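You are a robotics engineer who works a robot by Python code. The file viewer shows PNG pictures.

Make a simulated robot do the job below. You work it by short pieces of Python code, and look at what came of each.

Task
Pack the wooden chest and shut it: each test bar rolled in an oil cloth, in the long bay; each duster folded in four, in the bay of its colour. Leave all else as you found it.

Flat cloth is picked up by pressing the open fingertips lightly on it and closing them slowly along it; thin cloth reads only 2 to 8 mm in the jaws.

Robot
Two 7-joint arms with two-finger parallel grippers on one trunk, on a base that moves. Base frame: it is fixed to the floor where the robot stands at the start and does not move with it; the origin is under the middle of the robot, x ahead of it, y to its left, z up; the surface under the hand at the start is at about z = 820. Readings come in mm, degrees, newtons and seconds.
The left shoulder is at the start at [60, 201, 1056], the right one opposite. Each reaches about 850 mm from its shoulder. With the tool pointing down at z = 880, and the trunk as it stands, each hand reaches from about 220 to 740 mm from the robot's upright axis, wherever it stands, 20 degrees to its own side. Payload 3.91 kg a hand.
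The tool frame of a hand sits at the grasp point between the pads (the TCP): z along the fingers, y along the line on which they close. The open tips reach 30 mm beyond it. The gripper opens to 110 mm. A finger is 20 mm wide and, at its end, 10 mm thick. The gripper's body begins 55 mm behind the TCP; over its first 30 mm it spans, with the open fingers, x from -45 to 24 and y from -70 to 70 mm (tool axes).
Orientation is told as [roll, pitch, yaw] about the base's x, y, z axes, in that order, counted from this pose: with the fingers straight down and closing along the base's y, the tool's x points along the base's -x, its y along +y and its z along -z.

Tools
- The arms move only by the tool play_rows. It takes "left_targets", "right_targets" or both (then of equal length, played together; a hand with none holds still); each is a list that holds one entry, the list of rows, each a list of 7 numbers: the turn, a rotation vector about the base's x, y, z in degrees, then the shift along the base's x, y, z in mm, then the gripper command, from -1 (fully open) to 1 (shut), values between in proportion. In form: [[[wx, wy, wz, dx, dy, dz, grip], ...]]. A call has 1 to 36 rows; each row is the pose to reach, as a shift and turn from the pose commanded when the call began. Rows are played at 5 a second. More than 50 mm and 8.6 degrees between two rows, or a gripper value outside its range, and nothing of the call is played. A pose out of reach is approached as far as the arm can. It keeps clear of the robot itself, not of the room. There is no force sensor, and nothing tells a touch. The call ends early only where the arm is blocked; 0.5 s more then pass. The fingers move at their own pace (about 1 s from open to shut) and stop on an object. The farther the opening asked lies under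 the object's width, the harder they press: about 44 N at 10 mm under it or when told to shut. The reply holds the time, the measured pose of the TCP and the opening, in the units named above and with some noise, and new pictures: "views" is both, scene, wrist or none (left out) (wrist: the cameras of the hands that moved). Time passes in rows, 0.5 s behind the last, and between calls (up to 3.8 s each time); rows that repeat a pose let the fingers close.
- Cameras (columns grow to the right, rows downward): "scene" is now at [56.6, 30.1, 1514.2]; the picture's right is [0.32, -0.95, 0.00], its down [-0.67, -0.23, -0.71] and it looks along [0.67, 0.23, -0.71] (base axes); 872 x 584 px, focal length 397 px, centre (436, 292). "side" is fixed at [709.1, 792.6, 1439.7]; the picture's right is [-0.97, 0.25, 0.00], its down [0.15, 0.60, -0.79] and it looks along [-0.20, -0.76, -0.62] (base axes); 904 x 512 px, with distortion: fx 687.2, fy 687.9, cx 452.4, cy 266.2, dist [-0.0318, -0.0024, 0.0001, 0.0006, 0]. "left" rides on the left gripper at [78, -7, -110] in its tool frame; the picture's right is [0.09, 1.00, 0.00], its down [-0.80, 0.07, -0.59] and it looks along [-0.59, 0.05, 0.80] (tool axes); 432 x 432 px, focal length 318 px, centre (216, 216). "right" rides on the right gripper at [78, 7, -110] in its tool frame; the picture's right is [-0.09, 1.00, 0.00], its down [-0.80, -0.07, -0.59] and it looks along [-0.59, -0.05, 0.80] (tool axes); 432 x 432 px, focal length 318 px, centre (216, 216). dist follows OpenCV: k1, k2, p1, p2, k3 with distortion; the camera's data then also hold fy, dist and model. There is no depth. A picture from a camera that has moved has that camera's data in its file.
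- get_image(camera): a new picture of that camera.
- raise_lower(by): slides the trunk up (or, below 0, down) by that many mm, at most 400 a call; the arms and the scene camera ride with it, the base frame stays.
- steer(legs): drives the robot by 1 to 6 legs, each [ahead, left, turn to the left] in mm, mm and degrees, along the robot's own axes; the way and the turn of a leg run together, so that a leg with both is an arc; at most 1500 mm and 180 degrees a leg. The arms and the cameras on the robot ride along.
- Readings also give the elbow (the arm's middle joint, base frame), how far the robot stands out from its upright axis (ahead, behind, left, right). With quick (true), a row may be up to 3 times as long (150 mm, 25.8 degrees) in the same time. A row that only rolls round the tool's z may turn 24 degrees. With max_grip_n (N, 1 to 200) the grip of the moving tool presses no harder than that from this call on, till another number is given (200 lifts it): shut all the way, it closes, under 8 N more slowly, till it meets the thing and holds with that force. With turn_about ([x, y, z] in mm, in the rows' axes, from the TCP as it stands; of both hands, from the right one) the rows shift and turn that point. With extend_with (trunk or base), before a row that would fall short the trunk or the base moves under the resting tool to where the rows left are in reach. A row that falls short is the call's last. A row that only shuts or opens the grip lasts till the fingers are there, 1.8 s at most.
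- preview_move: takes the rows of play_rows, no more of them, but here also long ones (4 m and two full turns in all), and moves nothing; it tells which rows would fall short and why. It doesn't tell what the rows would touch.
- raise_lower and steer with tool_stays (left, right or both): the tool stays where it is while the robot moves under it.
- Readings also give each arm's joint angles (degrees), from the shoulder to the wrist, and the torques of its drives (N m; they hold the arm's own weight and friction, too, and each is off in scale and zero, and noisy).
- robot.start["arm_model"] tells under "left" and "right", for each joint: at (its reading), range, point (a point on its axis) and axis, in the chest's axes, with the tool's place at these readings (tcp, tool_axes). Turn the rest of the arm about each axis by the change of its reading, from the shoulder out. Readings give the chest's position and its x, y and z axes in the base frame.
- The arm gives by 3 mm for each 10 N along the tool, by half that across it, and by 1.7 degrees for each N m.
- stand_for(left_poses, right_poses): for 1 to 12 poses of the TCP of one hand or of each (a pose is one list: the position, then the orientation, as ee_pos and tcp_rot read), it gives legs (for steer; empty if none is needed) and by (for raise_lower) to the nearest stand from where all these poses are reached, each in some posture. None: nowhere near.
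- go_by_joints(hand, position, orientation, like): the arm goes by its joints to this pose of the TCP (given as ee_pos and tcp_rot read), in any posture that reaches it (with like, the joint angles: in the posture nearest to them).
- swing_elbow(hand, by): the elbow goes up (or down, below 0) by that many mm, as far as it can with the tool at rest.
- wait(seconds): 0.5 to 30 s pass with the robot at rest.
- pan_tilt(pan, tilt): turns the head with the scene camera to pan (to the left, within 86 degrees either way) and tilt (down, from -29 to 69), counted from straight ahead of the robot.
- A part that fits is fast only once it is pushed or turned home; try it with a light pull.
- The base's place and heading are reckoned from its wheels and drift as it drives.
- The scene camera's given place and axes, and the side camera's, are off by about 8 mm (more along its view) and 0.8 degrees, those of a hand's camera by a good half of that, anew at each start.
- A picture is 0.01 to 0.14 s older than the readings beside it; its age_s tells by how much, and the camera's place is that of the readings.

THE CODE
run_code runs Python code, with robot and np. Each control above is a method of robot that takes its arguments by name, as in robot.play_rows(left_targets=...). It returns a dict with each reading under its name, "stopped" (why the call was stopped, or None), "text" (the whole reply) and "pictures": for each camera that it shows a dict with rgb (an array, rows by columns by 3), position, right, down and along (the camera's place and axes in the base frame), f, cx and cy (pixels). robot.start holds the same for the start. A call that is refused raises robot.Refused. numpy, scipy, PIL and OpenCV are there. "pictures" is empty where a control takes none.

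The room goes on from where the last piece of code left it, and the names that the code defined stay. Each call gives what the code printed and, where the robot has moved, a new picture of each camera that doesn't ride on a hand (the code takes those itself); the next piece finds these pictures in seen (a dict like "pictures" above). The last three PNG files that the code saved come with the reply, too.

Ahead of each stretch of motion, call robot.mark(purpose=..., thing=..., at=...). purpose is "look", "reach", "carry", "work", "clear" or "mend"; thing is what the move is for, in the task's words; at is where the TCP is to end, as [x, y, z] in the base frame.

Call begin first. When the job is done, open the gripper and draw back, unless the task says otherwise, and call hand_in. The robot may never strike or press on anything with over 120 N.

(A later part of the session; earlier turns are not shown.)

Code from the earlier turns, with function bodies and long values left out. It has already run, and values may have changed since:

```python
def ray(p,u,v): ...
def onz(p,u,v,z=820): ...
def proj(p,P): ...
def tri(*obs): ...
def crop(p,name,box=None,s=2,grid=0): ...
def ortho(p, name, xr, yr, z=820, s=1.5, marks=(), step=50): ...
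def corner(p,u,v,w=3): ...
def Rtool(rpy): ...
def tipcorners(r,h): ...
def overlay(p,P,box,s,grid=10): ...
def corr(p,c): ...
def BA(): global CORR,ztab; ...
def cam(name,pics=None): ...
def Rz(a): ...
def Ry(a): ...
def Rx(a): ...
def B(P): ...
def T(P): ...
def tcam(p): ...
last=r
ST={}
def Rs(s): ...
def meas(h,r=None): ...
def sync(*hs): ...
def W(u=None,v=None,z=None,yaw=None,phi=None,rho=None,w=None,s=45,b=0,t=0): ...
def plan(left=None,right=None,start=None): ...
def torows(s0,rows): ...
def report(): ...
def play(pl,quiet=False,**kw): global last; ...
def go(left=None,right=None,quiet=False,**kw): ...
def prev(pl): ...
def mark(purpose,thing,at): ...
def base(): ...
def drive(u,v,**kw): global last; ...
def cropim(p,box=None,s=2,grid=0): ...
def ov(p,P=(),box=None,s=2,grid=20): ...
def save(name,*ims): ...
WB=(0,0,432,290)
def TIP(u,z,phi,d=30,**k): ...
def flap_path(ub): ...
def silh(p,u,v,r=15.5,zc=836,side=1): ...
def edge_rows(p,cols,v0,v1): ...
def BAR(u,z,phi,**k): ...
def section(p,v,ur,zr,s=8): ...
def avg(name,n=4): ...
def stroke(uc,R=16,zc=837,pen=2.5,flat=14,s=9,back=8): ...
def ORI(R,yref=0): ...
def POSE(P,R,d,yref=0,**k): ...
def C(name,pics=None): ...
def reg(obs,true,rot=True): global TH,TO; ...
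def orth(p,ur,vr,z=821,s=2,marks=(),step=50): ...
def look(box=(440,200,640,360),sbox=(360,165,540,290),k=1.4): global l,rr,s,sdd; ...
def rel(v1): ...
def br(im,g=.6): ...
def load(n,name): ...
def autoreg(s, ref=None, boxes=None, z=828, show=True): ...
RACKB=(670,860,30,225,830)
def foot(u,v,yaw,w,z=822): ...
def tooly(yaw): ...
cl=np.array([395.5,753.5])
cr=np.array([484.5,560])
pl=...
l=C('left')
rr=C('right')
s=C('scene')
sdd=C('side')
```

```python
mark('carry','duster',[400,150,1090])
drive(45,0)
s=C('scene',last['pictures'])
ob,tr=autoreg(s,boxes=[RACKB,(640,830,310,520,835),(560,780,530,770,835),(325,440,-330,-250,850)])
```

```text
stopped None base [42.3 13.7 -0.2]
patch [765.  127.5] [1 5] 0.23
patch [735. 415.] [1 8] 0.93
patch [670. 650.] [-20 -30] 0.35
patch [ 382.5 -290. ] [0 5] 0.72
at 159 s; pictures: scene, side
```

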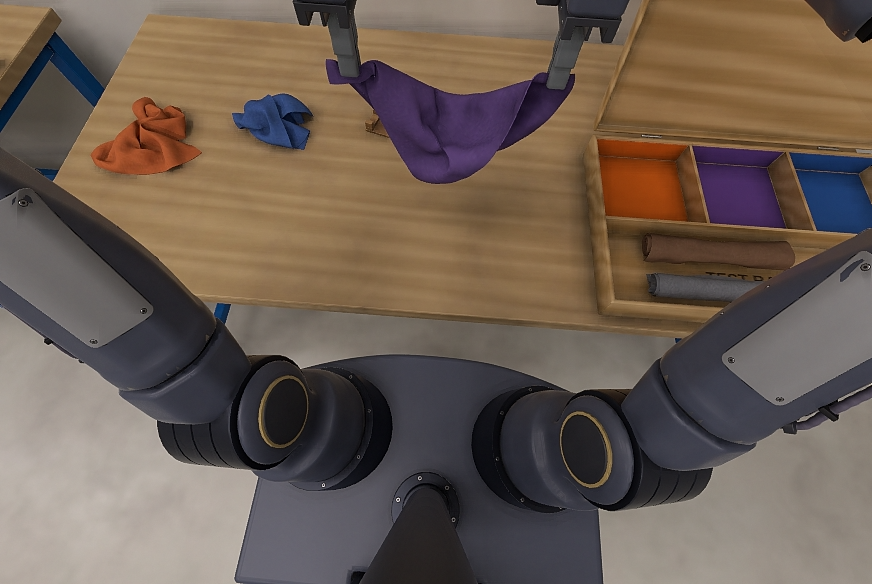

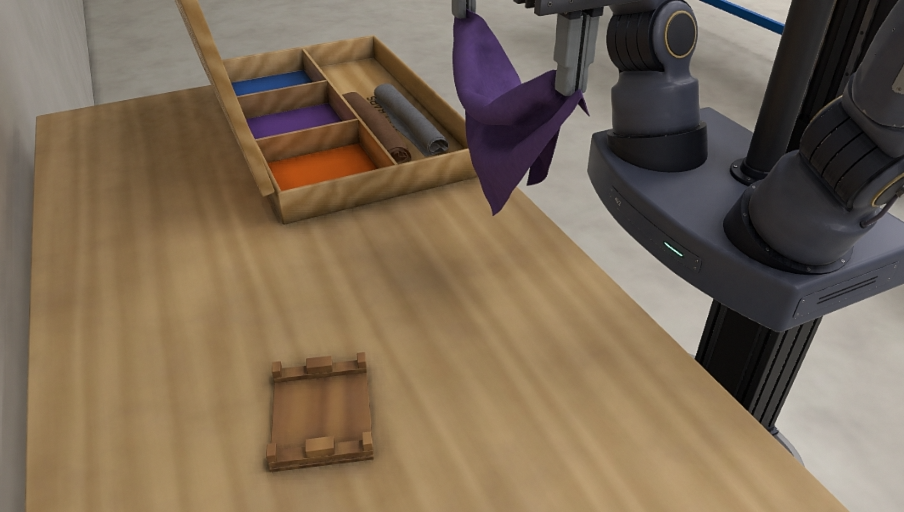

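```python
reg(ob,tr,rot=False)
pl=plan(left=[W(420,150,1110,-120,0,0)],right=[W(420,-140,1110,120,0,0)])
mark('work','duster',[420,150,1110])
play(pl)
sdd=avg('side',2); s=C('scene')
save('a.png',br(ov(sdd,[],(460,40,700,300),2.6),.6),br(ov(s,[],(290,80,610,280),2.4),.6))
```

```text
shift [0.5 6.5] rot 0.00 res 1.5 base [41.8  7.2 -0.2]
t 160.1 rows 4
left cmd [ 420.  150. 1110. -120.    0.    0.    0.] meas [ 421.5  150.9 1111.  -119.8    0.1   -0.     2.1] q [12.8, 12.0, 42.9, 101.0, -25.6, 81.8, -83.3]
right cmd [ 420. -140. 1110.  120.    0.    0.    0.] meas [ 421.8 -139.  1110.8  119.7   -0.1   -0.     1.7] q [4.2, 10.9, 32.7, 101.0, -23.8, 80.6, -85.3]
at 160 s; pictures: scene, side, a.png
```

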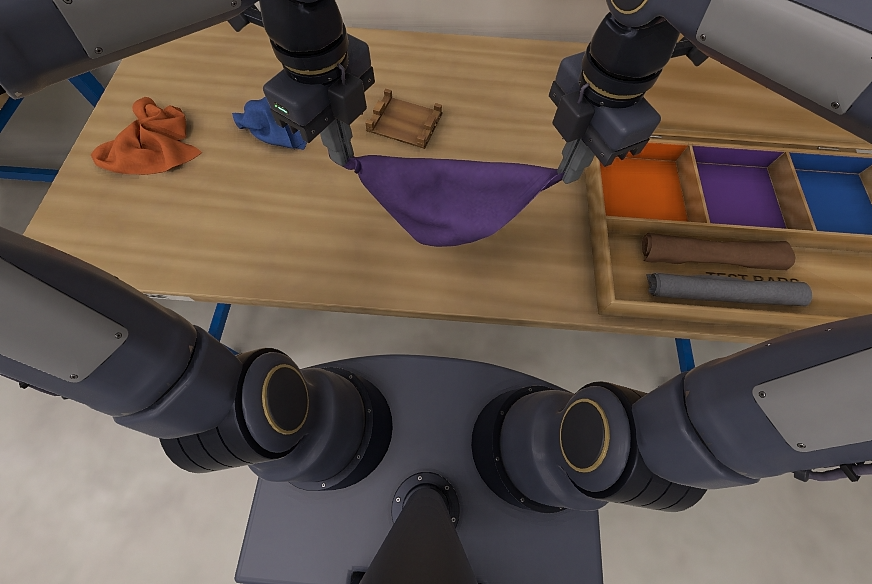

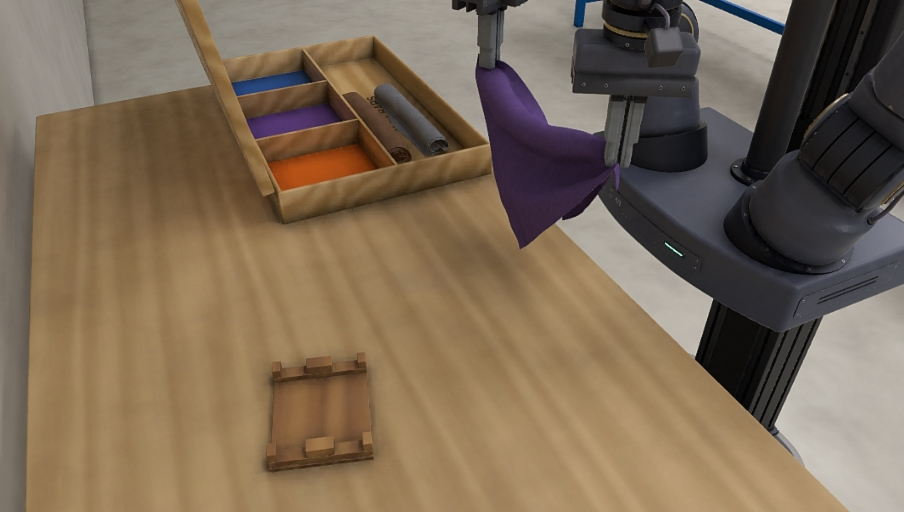

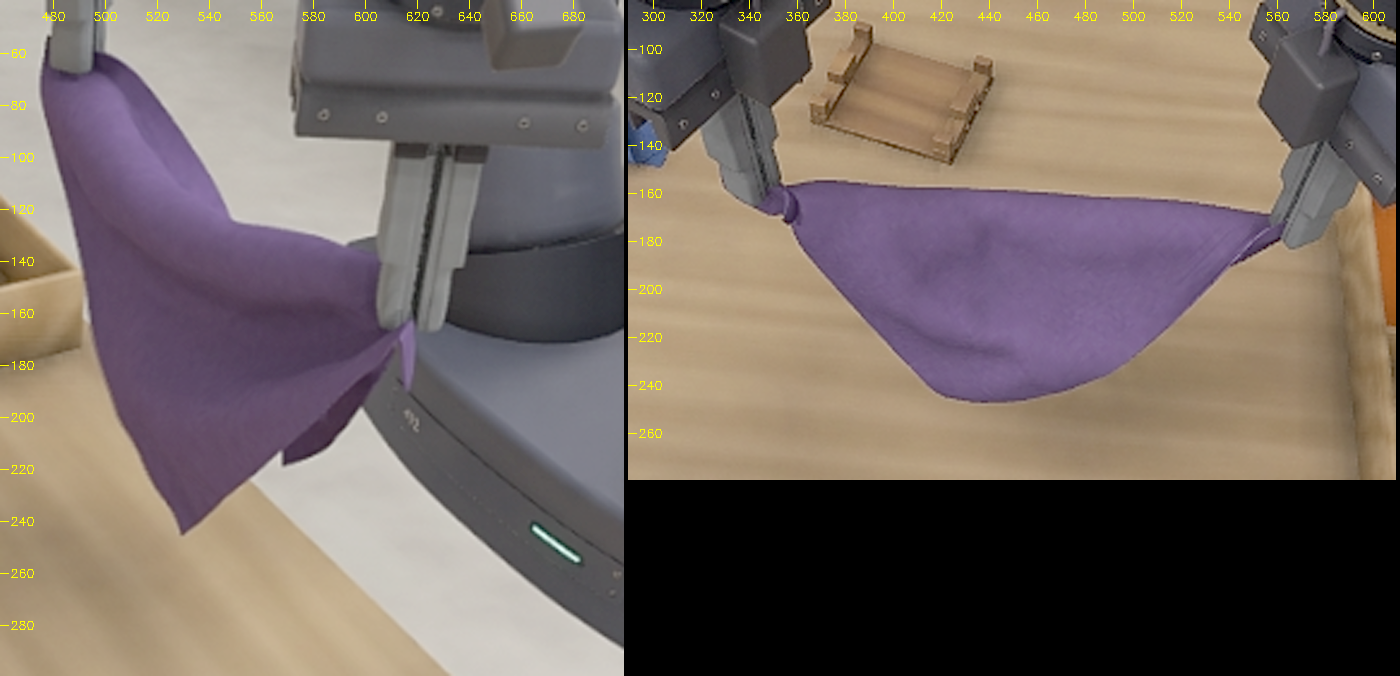

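```python
def onv(p,u,v,vv):
    o,d=ray(p,u,v); return o+d*(vv-o[1])/d[1]
tl=meas('left')[:3]-[0,0,30]; tr_=meas('right')[:3]-[0,0,30]
for vv in(-20,0,20,40): 
    P=onv(sdd,529,245,vv); print(P,np.linalg.norm(P-tl).round(),np.linalg.norm(P-tr_).round(),onv(sdd,568,218,vv),onv(sdd,530,150,vv))
l=C('left'); rr=C('right')
save('a.png',br(ov(l,[],WB,1.4),.75),br(ov(rr,[],WB,1.4),.75))
```

```text
[410.8 -20.  855.3] 283.0 255.0 [349.5 -20.  884.4] [ 421.2  -20.  1009.1]
[423.4   0.  872.6] 257.0 250.0 [364.    0.  900.8] [ 433.5    0.  1021.8]
[436.   20.  889.8] 232.0 249.0 [378.4  20.  917.2] [ 445.8   20.  1034.5]
[448.6  40.  907.1] 208.0 251.0 [392.8  40.  933.6] [ 458.1   40.  1047.2]
at 163 s; pictures: a.png
```

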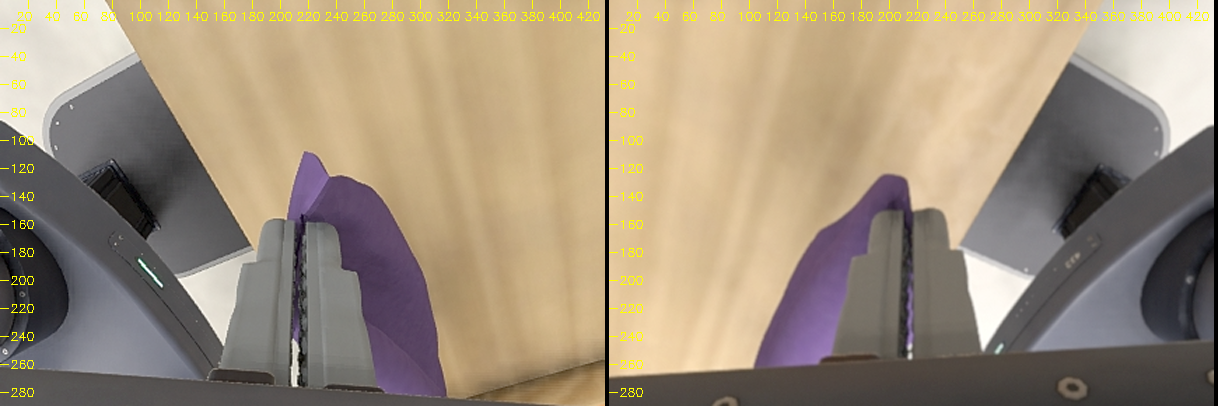

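```python
pl=plan(left=[W(600,155,1075,-130,s=40,b=.7),W(490,157,965,-135,s=30,b=1),W(392,157,872,s=25)],
        right=[W(600,-148,1075,130,s=40,b=.7),W(490,-150,965,135,s=30,b=1),W(392,-150,872,s=25)])
prev(pl)
mark('work','duster',[392,157,872])
play(pl)
sdd=C('side'); s=avg('scene',2)
save('a.png',br(ov(sdd,[],(380,180,680,380),2.4),.7),br(orth(s,(330,660),(-200,200),824,1.6),.7))
```

```text
every row is in reach
t 167.2 rows 16
left cmd [ 392.  157.  872. -135.    0.    0.    0.] meas [ 391.3  160.1  869.9 -134.8   -0.1   -0.1    2.1] q [14.9, 34.3, 29.8, 127.1, -58.5, 43.5, -72.8]
right cmd [ 392. -150.  872.  135.    0.    0.    0.] meas [ 393.1 -148.2  872.8  134.9   -0.2    0.1    1.7] q [8.2, 32.1, 21.6, 126.7, -53.1, 40.1, -77.7]
at 167 s; pictures: scene, side, a.png
```

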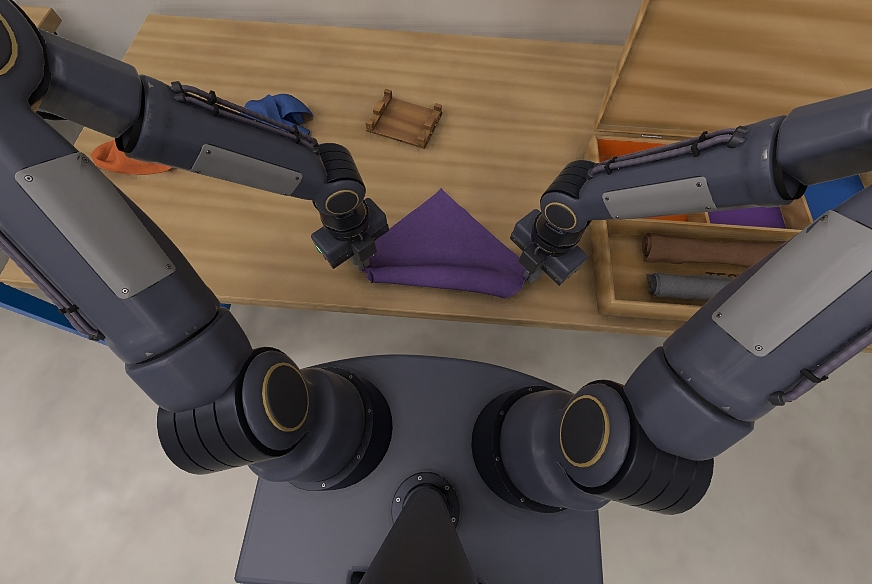

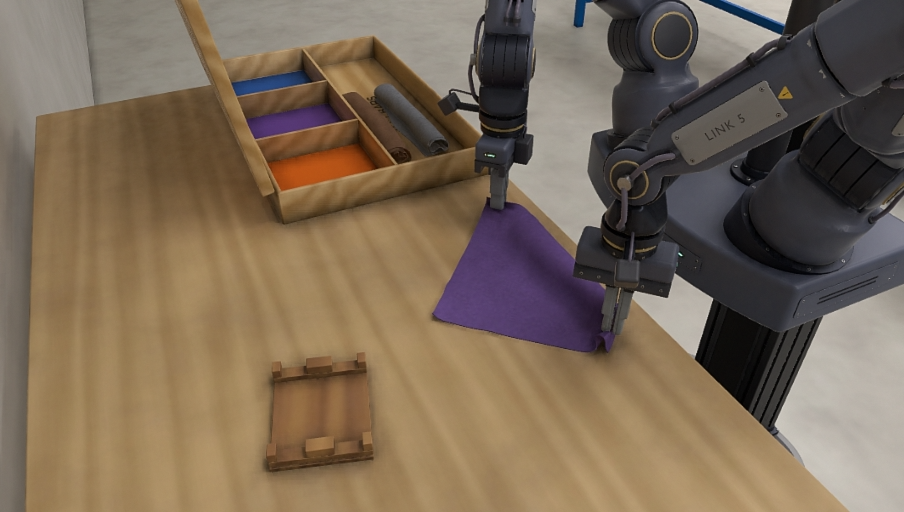

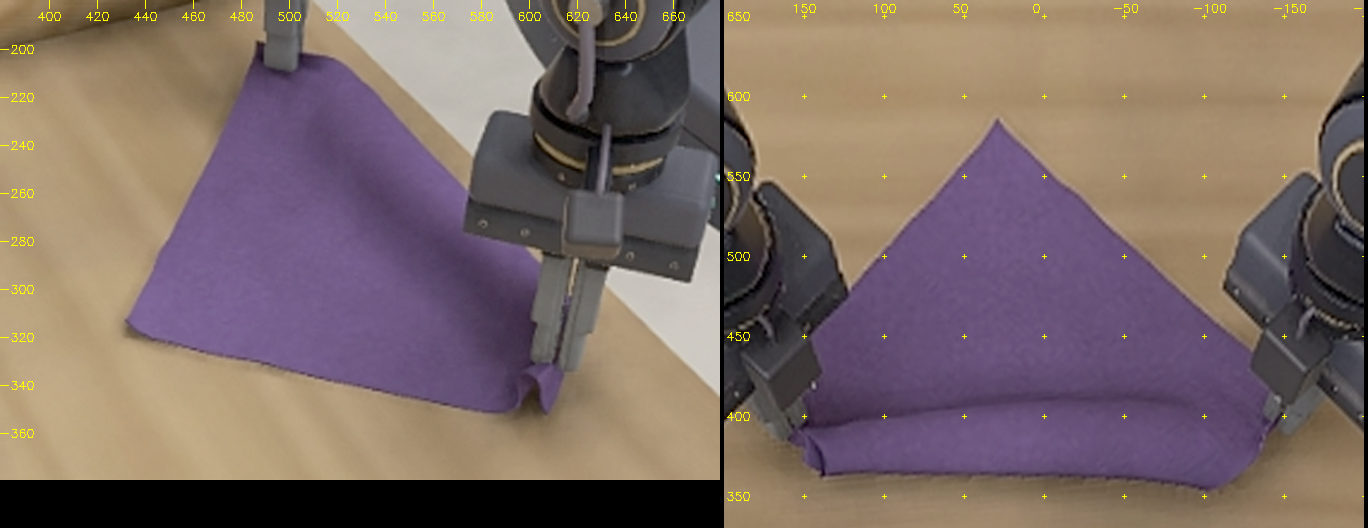

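```python
def corner_pinch(Cn,h,n,w=30,along=16,over=4):
    # h: unit vector along the hem toward the corner; n: into the cloth
    return np.array(Cn[:2])-along*np.array(h)+(over+w/2)*np.array(n)
def unit(a): a=np.array(a,float); return a/np.linalg.norm(a)
Cc=tri((s,441.5,188.5),(sdd,432.5,314.5)); print(Cc); Cc=onz(s,441.5,188.5,824)
h=unit([192,177]); n=np.array([-h[1],h[0]])
cl=corner_pinch(Cc,h,n); print(cl)
mark('reach','duster',[*cl,849])
go(left=[W(w=30,t=1),W(z=900,s=20,b=1),W(*cl,888,-137.3,s=40)])
l=avg('left',2)
save('a.png',br(ov(l,foot(*cl,-137.3,30),(90,30,350,250),2.6),.75))
```

```text
(array([581.1,  28.1, 826.4]), [0.5, 0.5])
[558.8  31. ]
t 170.3 rows 8
left cmd [ 558.8   31.   888.  -137.3    0.     0.    30. ] meas [ 558.7   33.8  887.2 -137.    -0.     0.1   30.5] q [-1.5, 57.9, 32.1, 83.3, -52.0, 64.8, -82.8]
right cmd [ 392. -150.  872.  135.    0.    0.    0.] meas [ 393.3 -148.7  873.   134.8   -0.2    0.1    1.7] q [8.2, 31.9, 21.7, 126.7, -52.8, 40.2, -77.9]
at 170 s; pictures: scene, side, a.png
```

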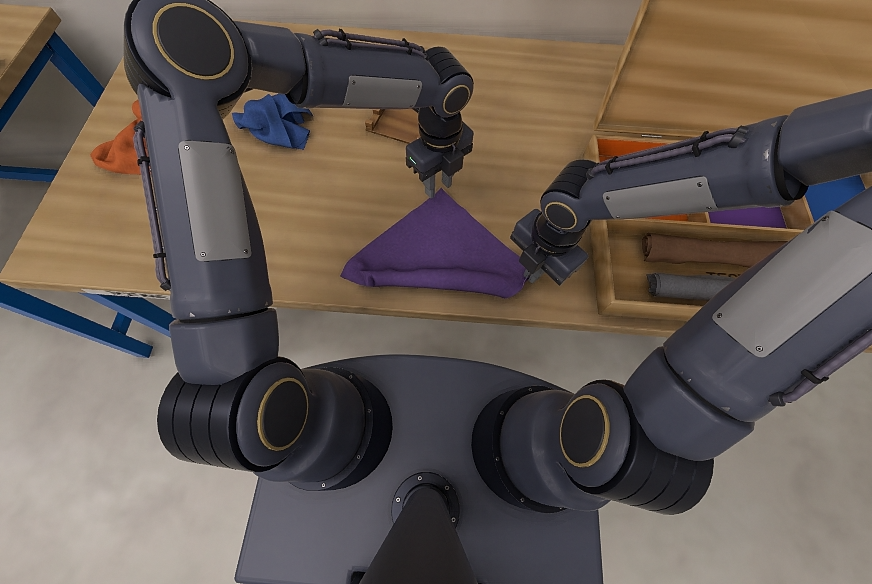

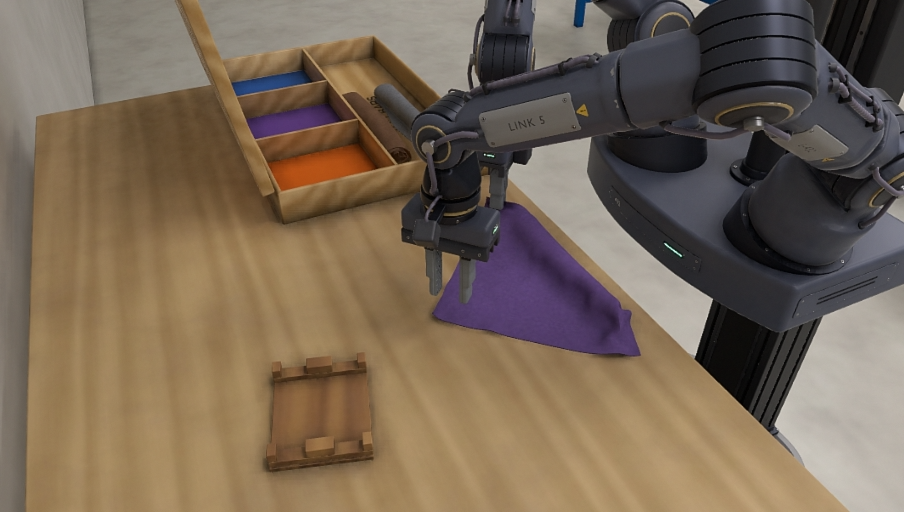

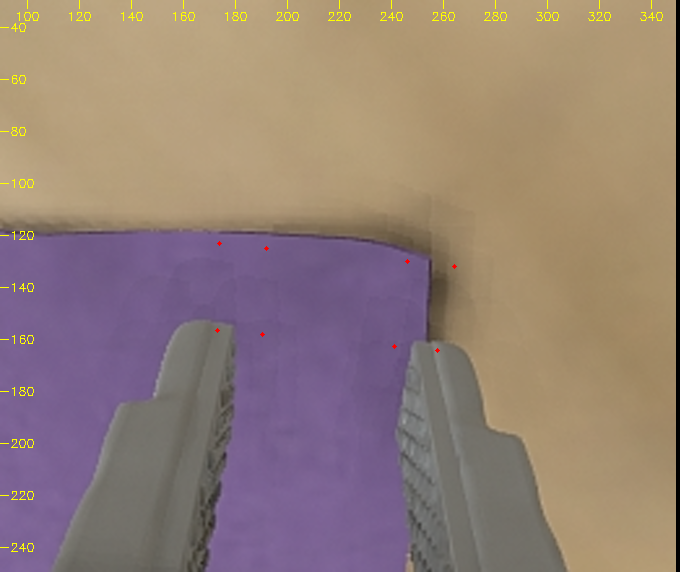

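```python
h=unit([1,1]); n=np.array([-h[1],h[0]])
cl=cl-2*h-[0,1.5]
go(left=[W(*cl,866,-135,s=20,b=.8),W(z=854,s=12),W(z=848.8,t=2)],quiet=True); print(meas('left'))
mark('work','duster',[*cl,849])
go(left=[W(*(cl+13*n),848.5,w=0,t=7),W(t=2)])
print('spacing',np.linalg.norm(ST['left'][:2]-ST['right'][:2]),(ST['left'][:2]-ST['right'][:2])@h,(ST['left'][:2]-ST['right'][:2])@n)
l=C('left'); rr=C('right')
save('a.png',br(ov(l,[],(110,70,330,240),2.4),.75),br(ov(rr,[],(100,70,320,240),2.4),.75))
```

```text
[ 555.9   29.8  851.7 -135.3    0.1   -0.2   30.3]
t 173.4 rows 9
left cmd [ 548.2   37.3  848.5 -135.     0.     0.     0. ] meas [ 547.9   38.1  850.7 -135.2   -0.4   -0.4    1.6] q [-0.6, 59.6, 29.5, 86.9, -54.2, 58.8, -79.1]
right cmd [ 392. -150.  872.  135.    0.    0.    0.] meas [ 393.4 -148.7  873.   134.9   -0.3    0.1    1.7] q [8.2, 31.9, 21.7, 126.7, -52.9, 40.2, -77.9]
spacing 243.86103310240753 242.86452632208034 22.023290401868785
at 174 s; pictures: scene, side, a.png
```

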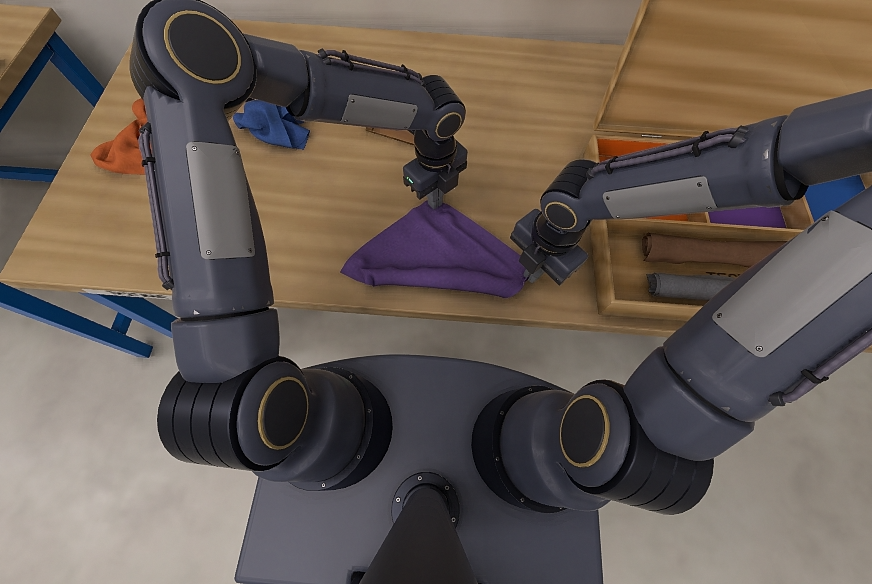

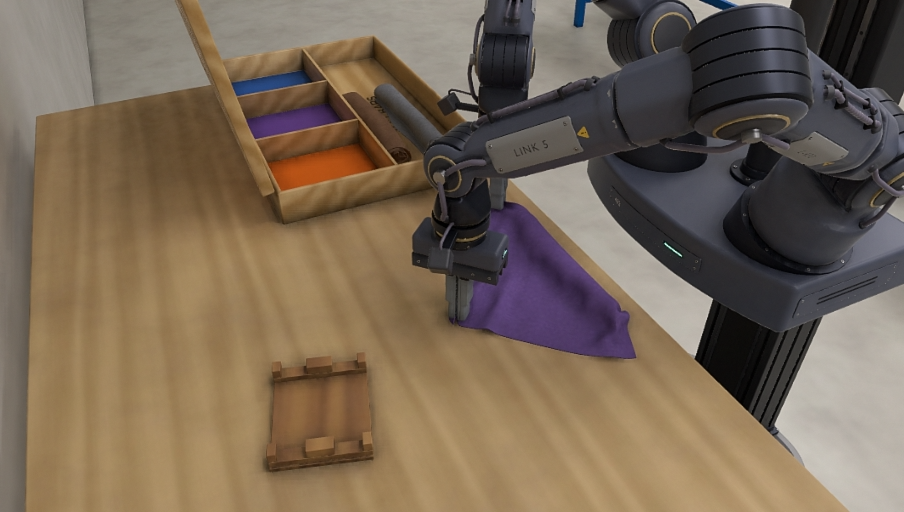

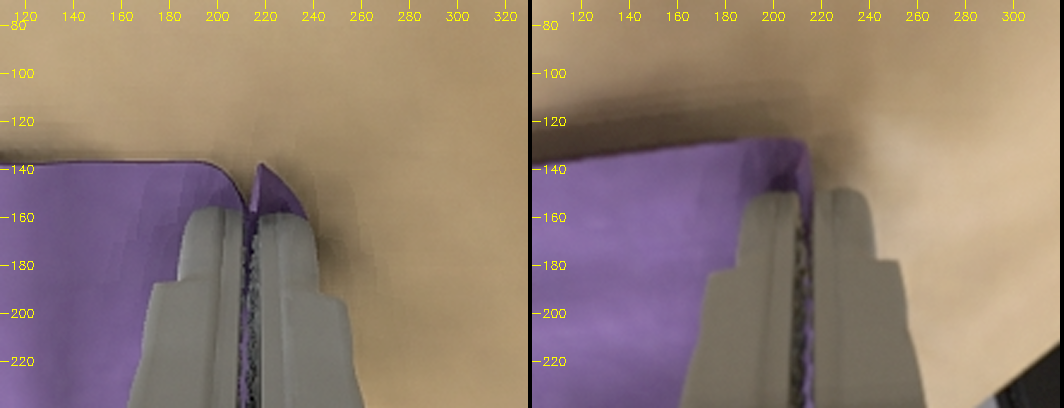

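```python
Q0=np.array([488.,15])
def F(a,b): return Q0+a*h+b*n
pl=plan(left=[W(*F(112,-20),960,s=35,b=1),W(*F(121,-85),1122)],right=[W(*F(-129,-25),982,s=35,b=1),W(*F(-121,-87),1142)])
prev(pl)
mark('work','duster',pl['left'][-1])
play(pl)
sdd=avg('side',2); s=avg('scene',2)
save('a.png',br(ov(sdd,[],(380,20,640,360),2),.6),br(ov(s,[],(330,20,600,280),2.4),.6))
```

```text
every row is in reach
t 176.3 rows 8
left cmd [ 633.7   40.5 1122.  -135.     0.     0.     0. ] meas [ 631.1   43.5 1121.8 -134.8    0.    -0.     1.6] q [-14.4, 55.5, 34.6, 38.0, -44.8, 102.8, -102.0]
right cmd [ 464.  -132.1 1142.   135.     0.     0.     0. ] meas [ 463.4 -130.8 1142.3  134.9   -0.3    0.1    1.7] q [3.2, 17.7, 35.3, 88.7, -27.2, 87.9, -99.6]
at 177 s; pictures: scene, side, a.png
```

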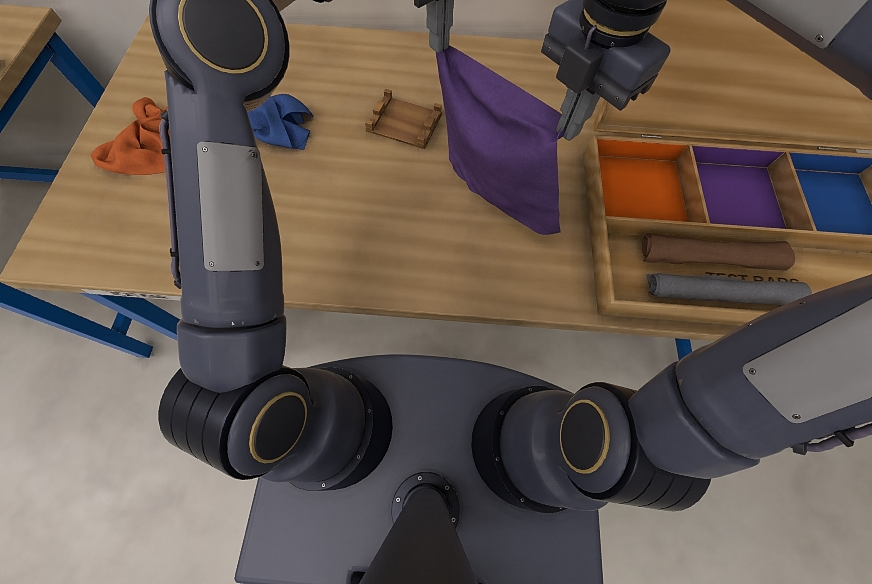

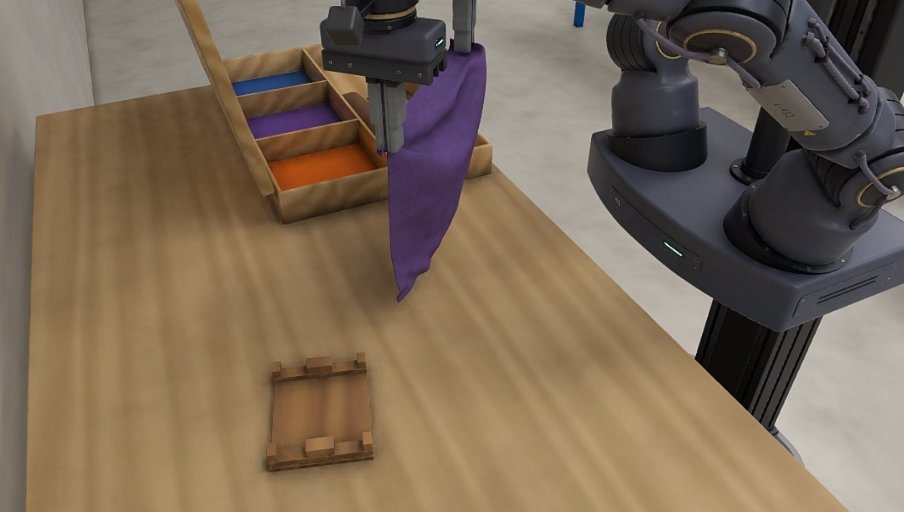

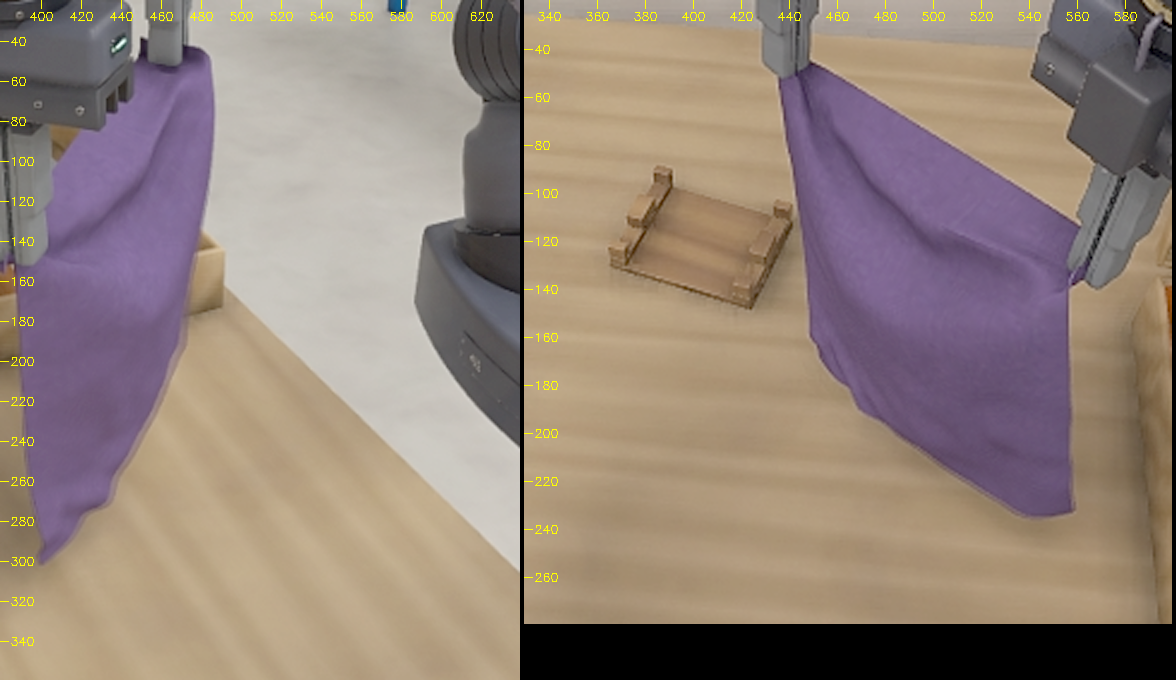

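```python
pl=plan(left=[W(*F(121,-50),1088,s=25,b=1),W(*F(121,30),1020,s=28,b=1),W(*F(121,100),945,s=25)],
        right=[W(*F(-121,-52),1108,s=25,b=1),W(*F(-121,32),1038,s=28,b=1),W(*F(-121,106),962,s=25)])
prev(pl)
mark('work','duster',pl['left'][-1])
play(pl)
sdd=avg('side',2); s=avg('scene',2); l=C('left'); rr=C('right')
save('a.png',br(ov(sdd,[],(380,160,700,380),2),.6),br(orth(s,(320,680),(-180,200),823,1.5),.6))
save('b.png',br(ov(l,[],WB,1.4),.75),br(ov(rr,[],WB,1.4),.75))
```

```text
every row is in reach
t 182.5 rows 11
left cmd [ 502.8  171.3  945.  -135.     0.     0.     0. ] meas [ 505.   172.   942.8 -134.8    0.    -0.     1.6] q [16.7, 36.3, 35.7, 101.5, -45.8, 62.8, -93.2]
right cmd [327.5   4.4 962.  135.    0.    0.    0. ] meas [328.6   5.2 962.1 134.9  -0.2   0.1   1.7] q [-17.4, 31.1, 34.0, 121.3, -37.3, 55.1, -57.4]
at 182 s; pictures: scene, side, a.png, b.png
```

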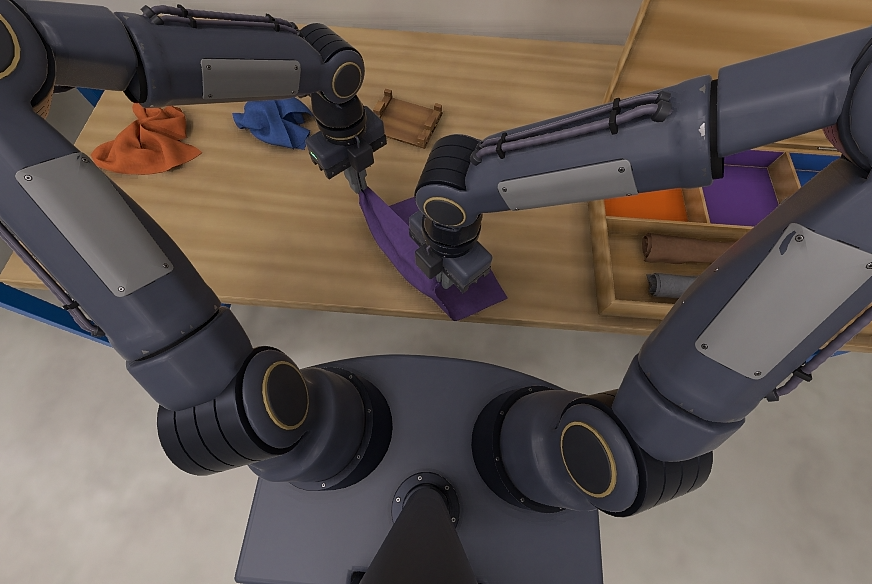

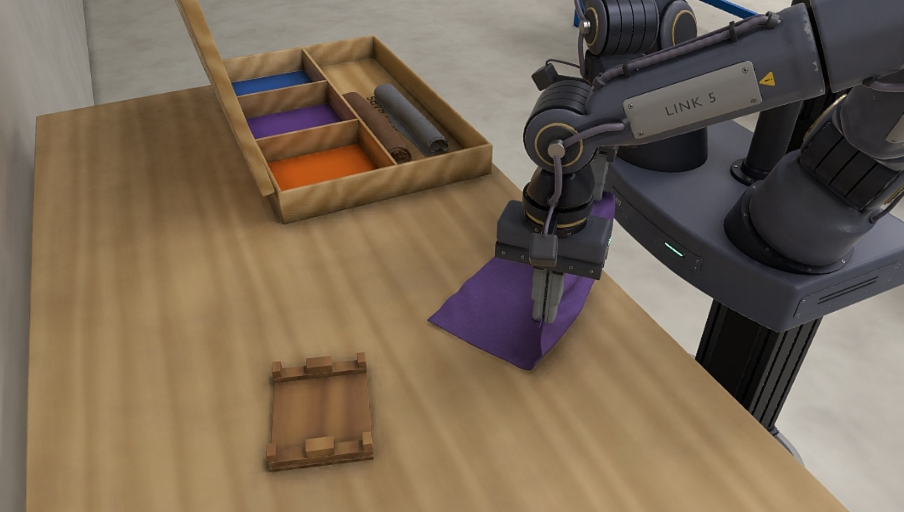

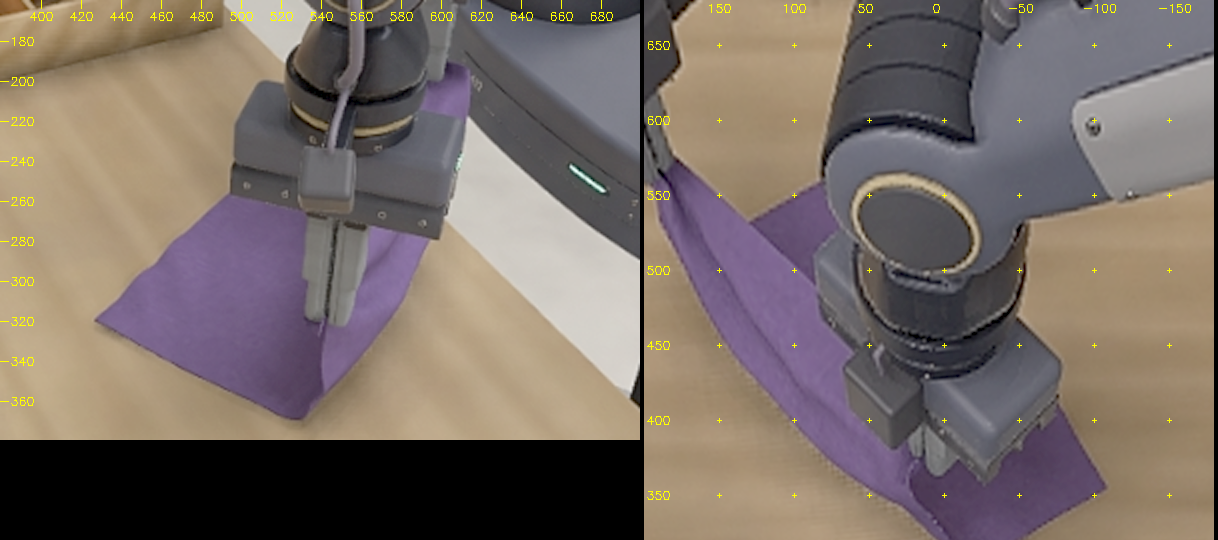

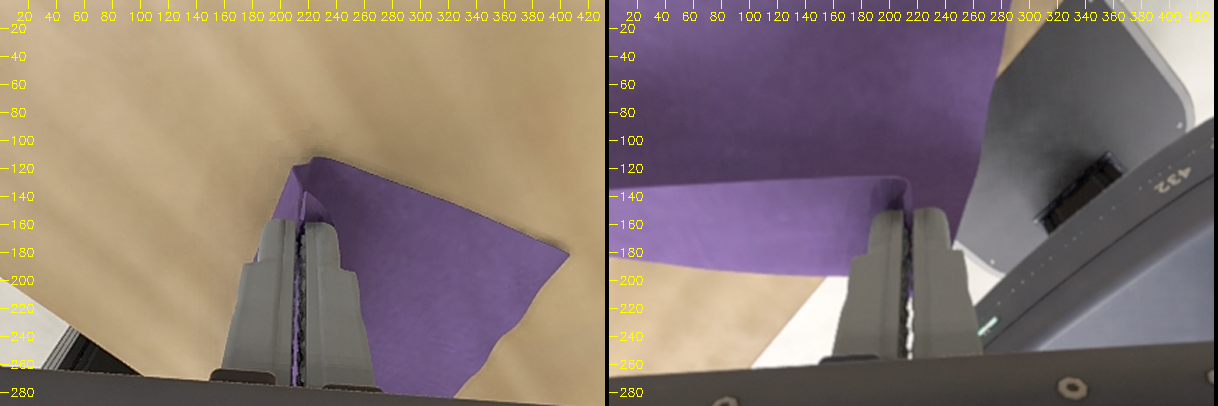

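```python
c1=tri((sdd,427,319.5),(l,407,181)); print(c1, onz(l,407,181,822),onz(sdd,427,319.5,822))
c2=onz(s,*corner(s,508,298,3),822); print(c2)
c1=onz(l,407,181,823)
print(np.linalg.norm(c1-c2))
h=unit((c1-c2)[:2]); n=np.array([-h[1],h[0]]); print(h,np.degrees(np.arctan2(h[1],h[0])))
print('left side',onz(l,228,112,825),onz(sdd,528,368,825),'right side',onz(s,455,321,825),onz(s,480,309,822))
save('a.png',br(ov(l,[],(170,90,270,190),6,10),.7),br(ov(sdd,[],(510,290,580,380),6,10),.6))
```

```text
(array([588.9,  28.8, 820.6]), [0.1, 0.1]) [588.6  30.1 822. ] [589.5  30.1 822. ]
[ 355.9 -109.   822. ]
271.46766732752974
[0.9 0.5] 31.0564091936468
left side [511.7 166.7 825. ] [512.8 163.2 825. ] right side [301.8 -17.2 825. ] [329.3 -60.3 822. ]
at 182 s; pictures: a.png
```

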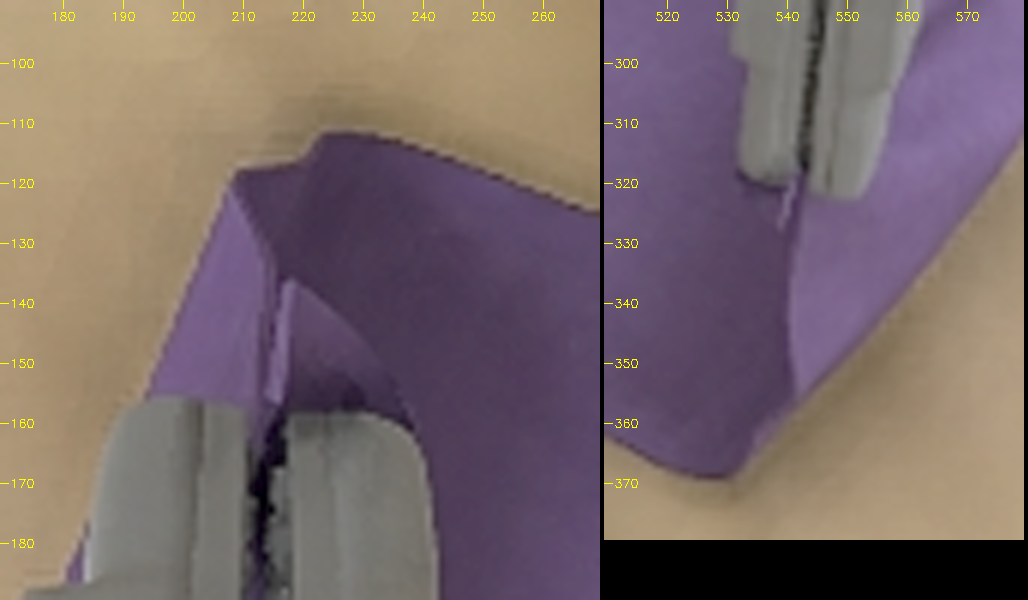

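```python
M=(c1+c2)[:2]/2
def G(a,b): return M+a*h+b*n
hy=np.degrees(np.arctan2(h[1],h[0]))
pl=plan(left=[W(*G(128,115),937,s=22,b=1),W(*G(122,62),906,hy-180,s=20,b=1),W(*G(121,33),878,s=15)],
        right=[W(*G(-113,78),945,s=22,b=1),W(*G(-120,40),910,hy+90,s=20,b=1),W(*G(-121,15),878,s=15)])
prev(pl)
mark('work','duster',pl['left'][-1])
play(pl)
sdd=avg('side',2); s=avg('scene',2); l=C('left'); rr=C('right')
save('a.png',br(ov(sdd,[],(380,160,700,380),2),.6),br(orth(s,(280,660),(-180,220),823,1.4),.6))
save('b.png',br(ov(l,[],WB,1.6),.75),br(ov(rr,[],WB,1.6),.75))
```

```text
every row is in reach
t 184.7 rows 9
left cmd [ 558.8   51.7  878.  -148.9    0.     0.     0. ] meas [ 559.5   52.4  877.2 -148.8   -0.2   -0.1    1.6] q [2.2, 58.1, 33.7, 85.0, -54.5, 64.0, -94.9]
right cmd [360.8 -88.6 878.  121.1   0.    0.    0. ] meas [359.5 -87.3 878.3 121.4   0.1   0.2   1.7] q [-5.4, 33.8, 20.9, 129.5, -51.1, 39.4, -51.5]
at 185 s; pictures: scene, side, a.png, b.png
```

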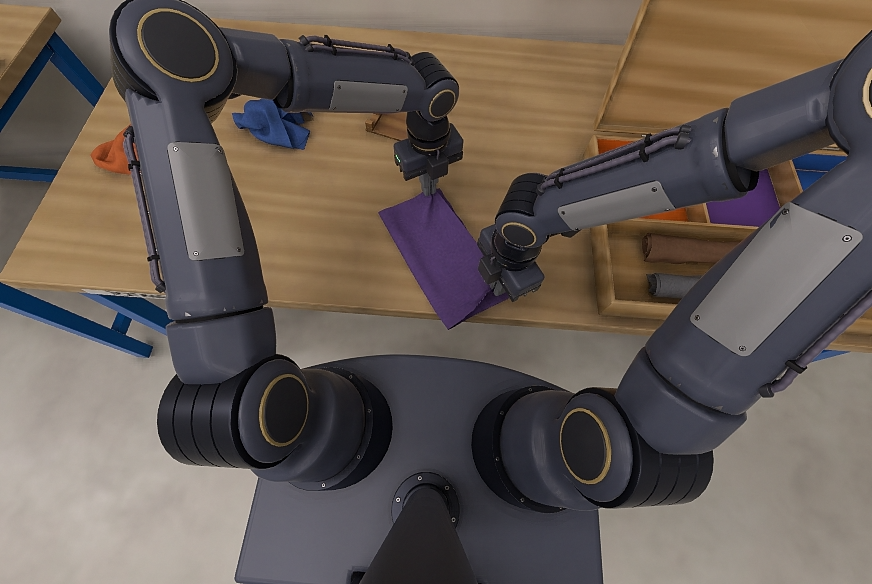

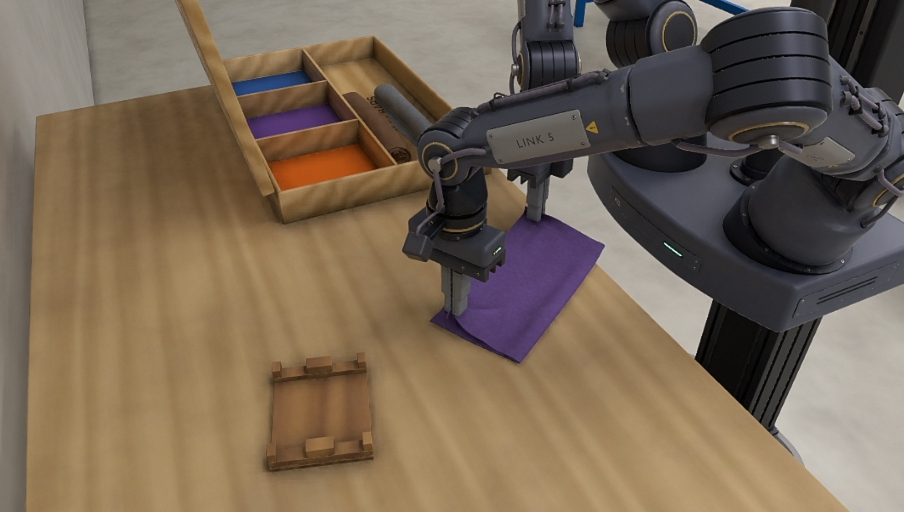

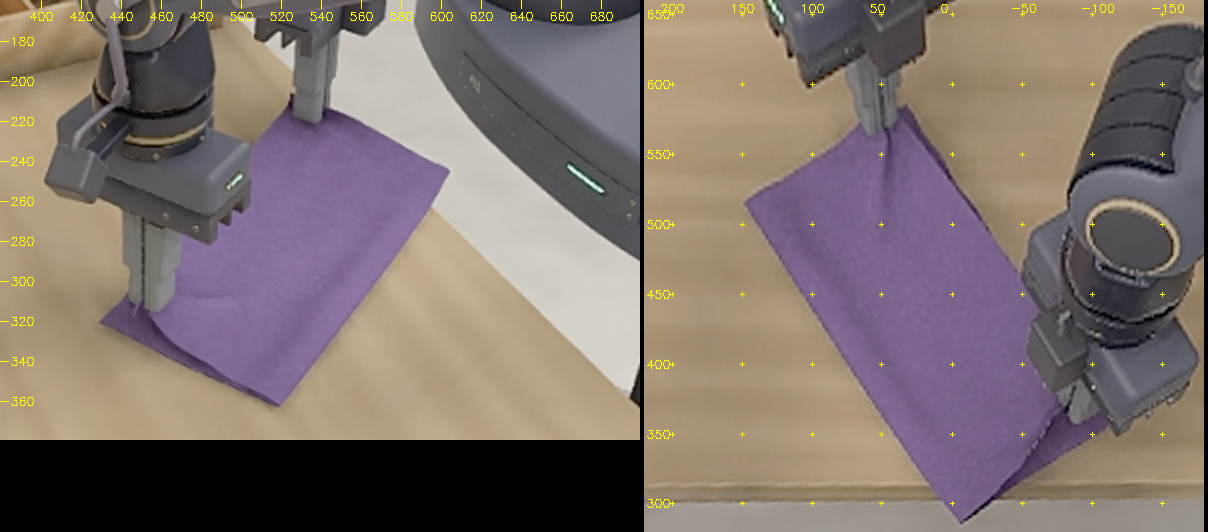

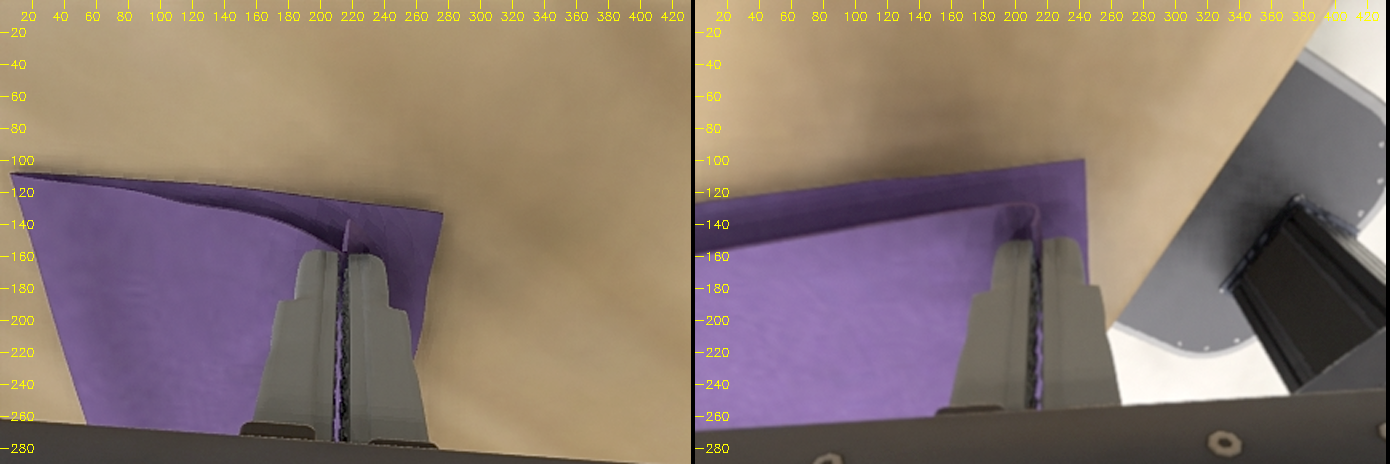

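```python
def ab(P): d=np.array(P)[:2]-M; return np.array([d@h,d@n])
print('R low corner',ab(onz(rr,243,99,822)),'low hem',ab(onz(rr,100,116,822)),ab(onz(rr,5,127,822)))
for z in(835,846): print(z,'R top hem',ab(onz(rr,195,127,z)),ab(onz(rr,100,142,z)),ab(onz(rr,5,158,z)))
print('R tip',ab(meas('right')),'L tip',ab(meas('left')))
print('L low corner',ab(onz(l,276,133,822)),'fold',ab(onz(l,7,108,824)),ab(onz(l,55,262,824)),'top side',ab(onz(l,160,134,838)),ab(onz(l,210,155,846)))
for z in (824,835,845): print(z,'top hem scene',[ab(onz(s,*a,z)) for a in((441,195),(455,216),(470,238))])
print(tri((s,448.5,330),(sdd,604,245)))
```

```text
R low corner [-136.4   -7.2] low hem [-63.   -4.7] [-11.8  -3.1]
835 R top hem [-112.1    0.3] [-64.3   4. ] [-13.2   8.4]
846 R top hem [-113.2   -3.9] [-68.9  -0.4] [-21.7   3.7]
R tip [-121.5   16.7] L tip [121.9  33.2]
L low corner [135.8   0.8] fold [136.2 135. ] [ 31.6 132.5] top side [135.9  58.4] [131.4  34.4]
824 top hem scene [array([115.7,   8. ]), array([59. ,  5.6]), array([2. , 2.6])]
835 top hem scene [array([108.5,  12. ]), array([52.7,  9.6]), array([-3.3,  6.7])]
845 top hem scene [array([101.9,  15.6]), array([46.9, 13.3]), array([-8.1, 10.5])]
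(array([285.4,  -8.2, 824.5]), [1.1, 1.1])
at 185 s; pictures: none, as the robot has not moved
```

```python
mark('work','duster',[*G(121.5,25),858])
go(left=[W(*G(121.5,25),860,s=10),W(w=30,t=1),W(t=1),W(z=900,s=20,b=1),W(*G(170,190),990,-120)],
   right=[W(*G(-120.5,12),860,s=10),W(w=36,t=1),W(t=1),W(z=900,s=20,b=1),W(*G(0,66),935,w=42)])
sdd=avg('side',2); s=avg('scene',2); rr=C('right')
save('a.png',br(ov(sdd,[],(400,180,640,380),2.6),.6),br(orth(s,(270,620),(-150,180),823,1.6),.6))
save('b.png',br(ov(rr,[],WB,1.6),.75))
```

```text
t 188.3 rows 11
left cmd [ 519.8  211.5  990.  -120.     0.     0.    30. ] meas [ 518.2  212.8  989.8 -119.9   -0.2    0.1   29.5] q [20.1, 30.9, 36.0, 96.2, -40.6, 68.6, -88.4]
right cmd [438.2  17.5 935.  121.1   0.    0.   42. ] meas [437.2  18.2 934.3 120.9   0.2  -0.2  41.8] q [-15.1, 43.4, 26.4, 103.2, -41.0, 58.0, -55.2]
at 188 s; pictures: scene, side, a.png, b.png
```

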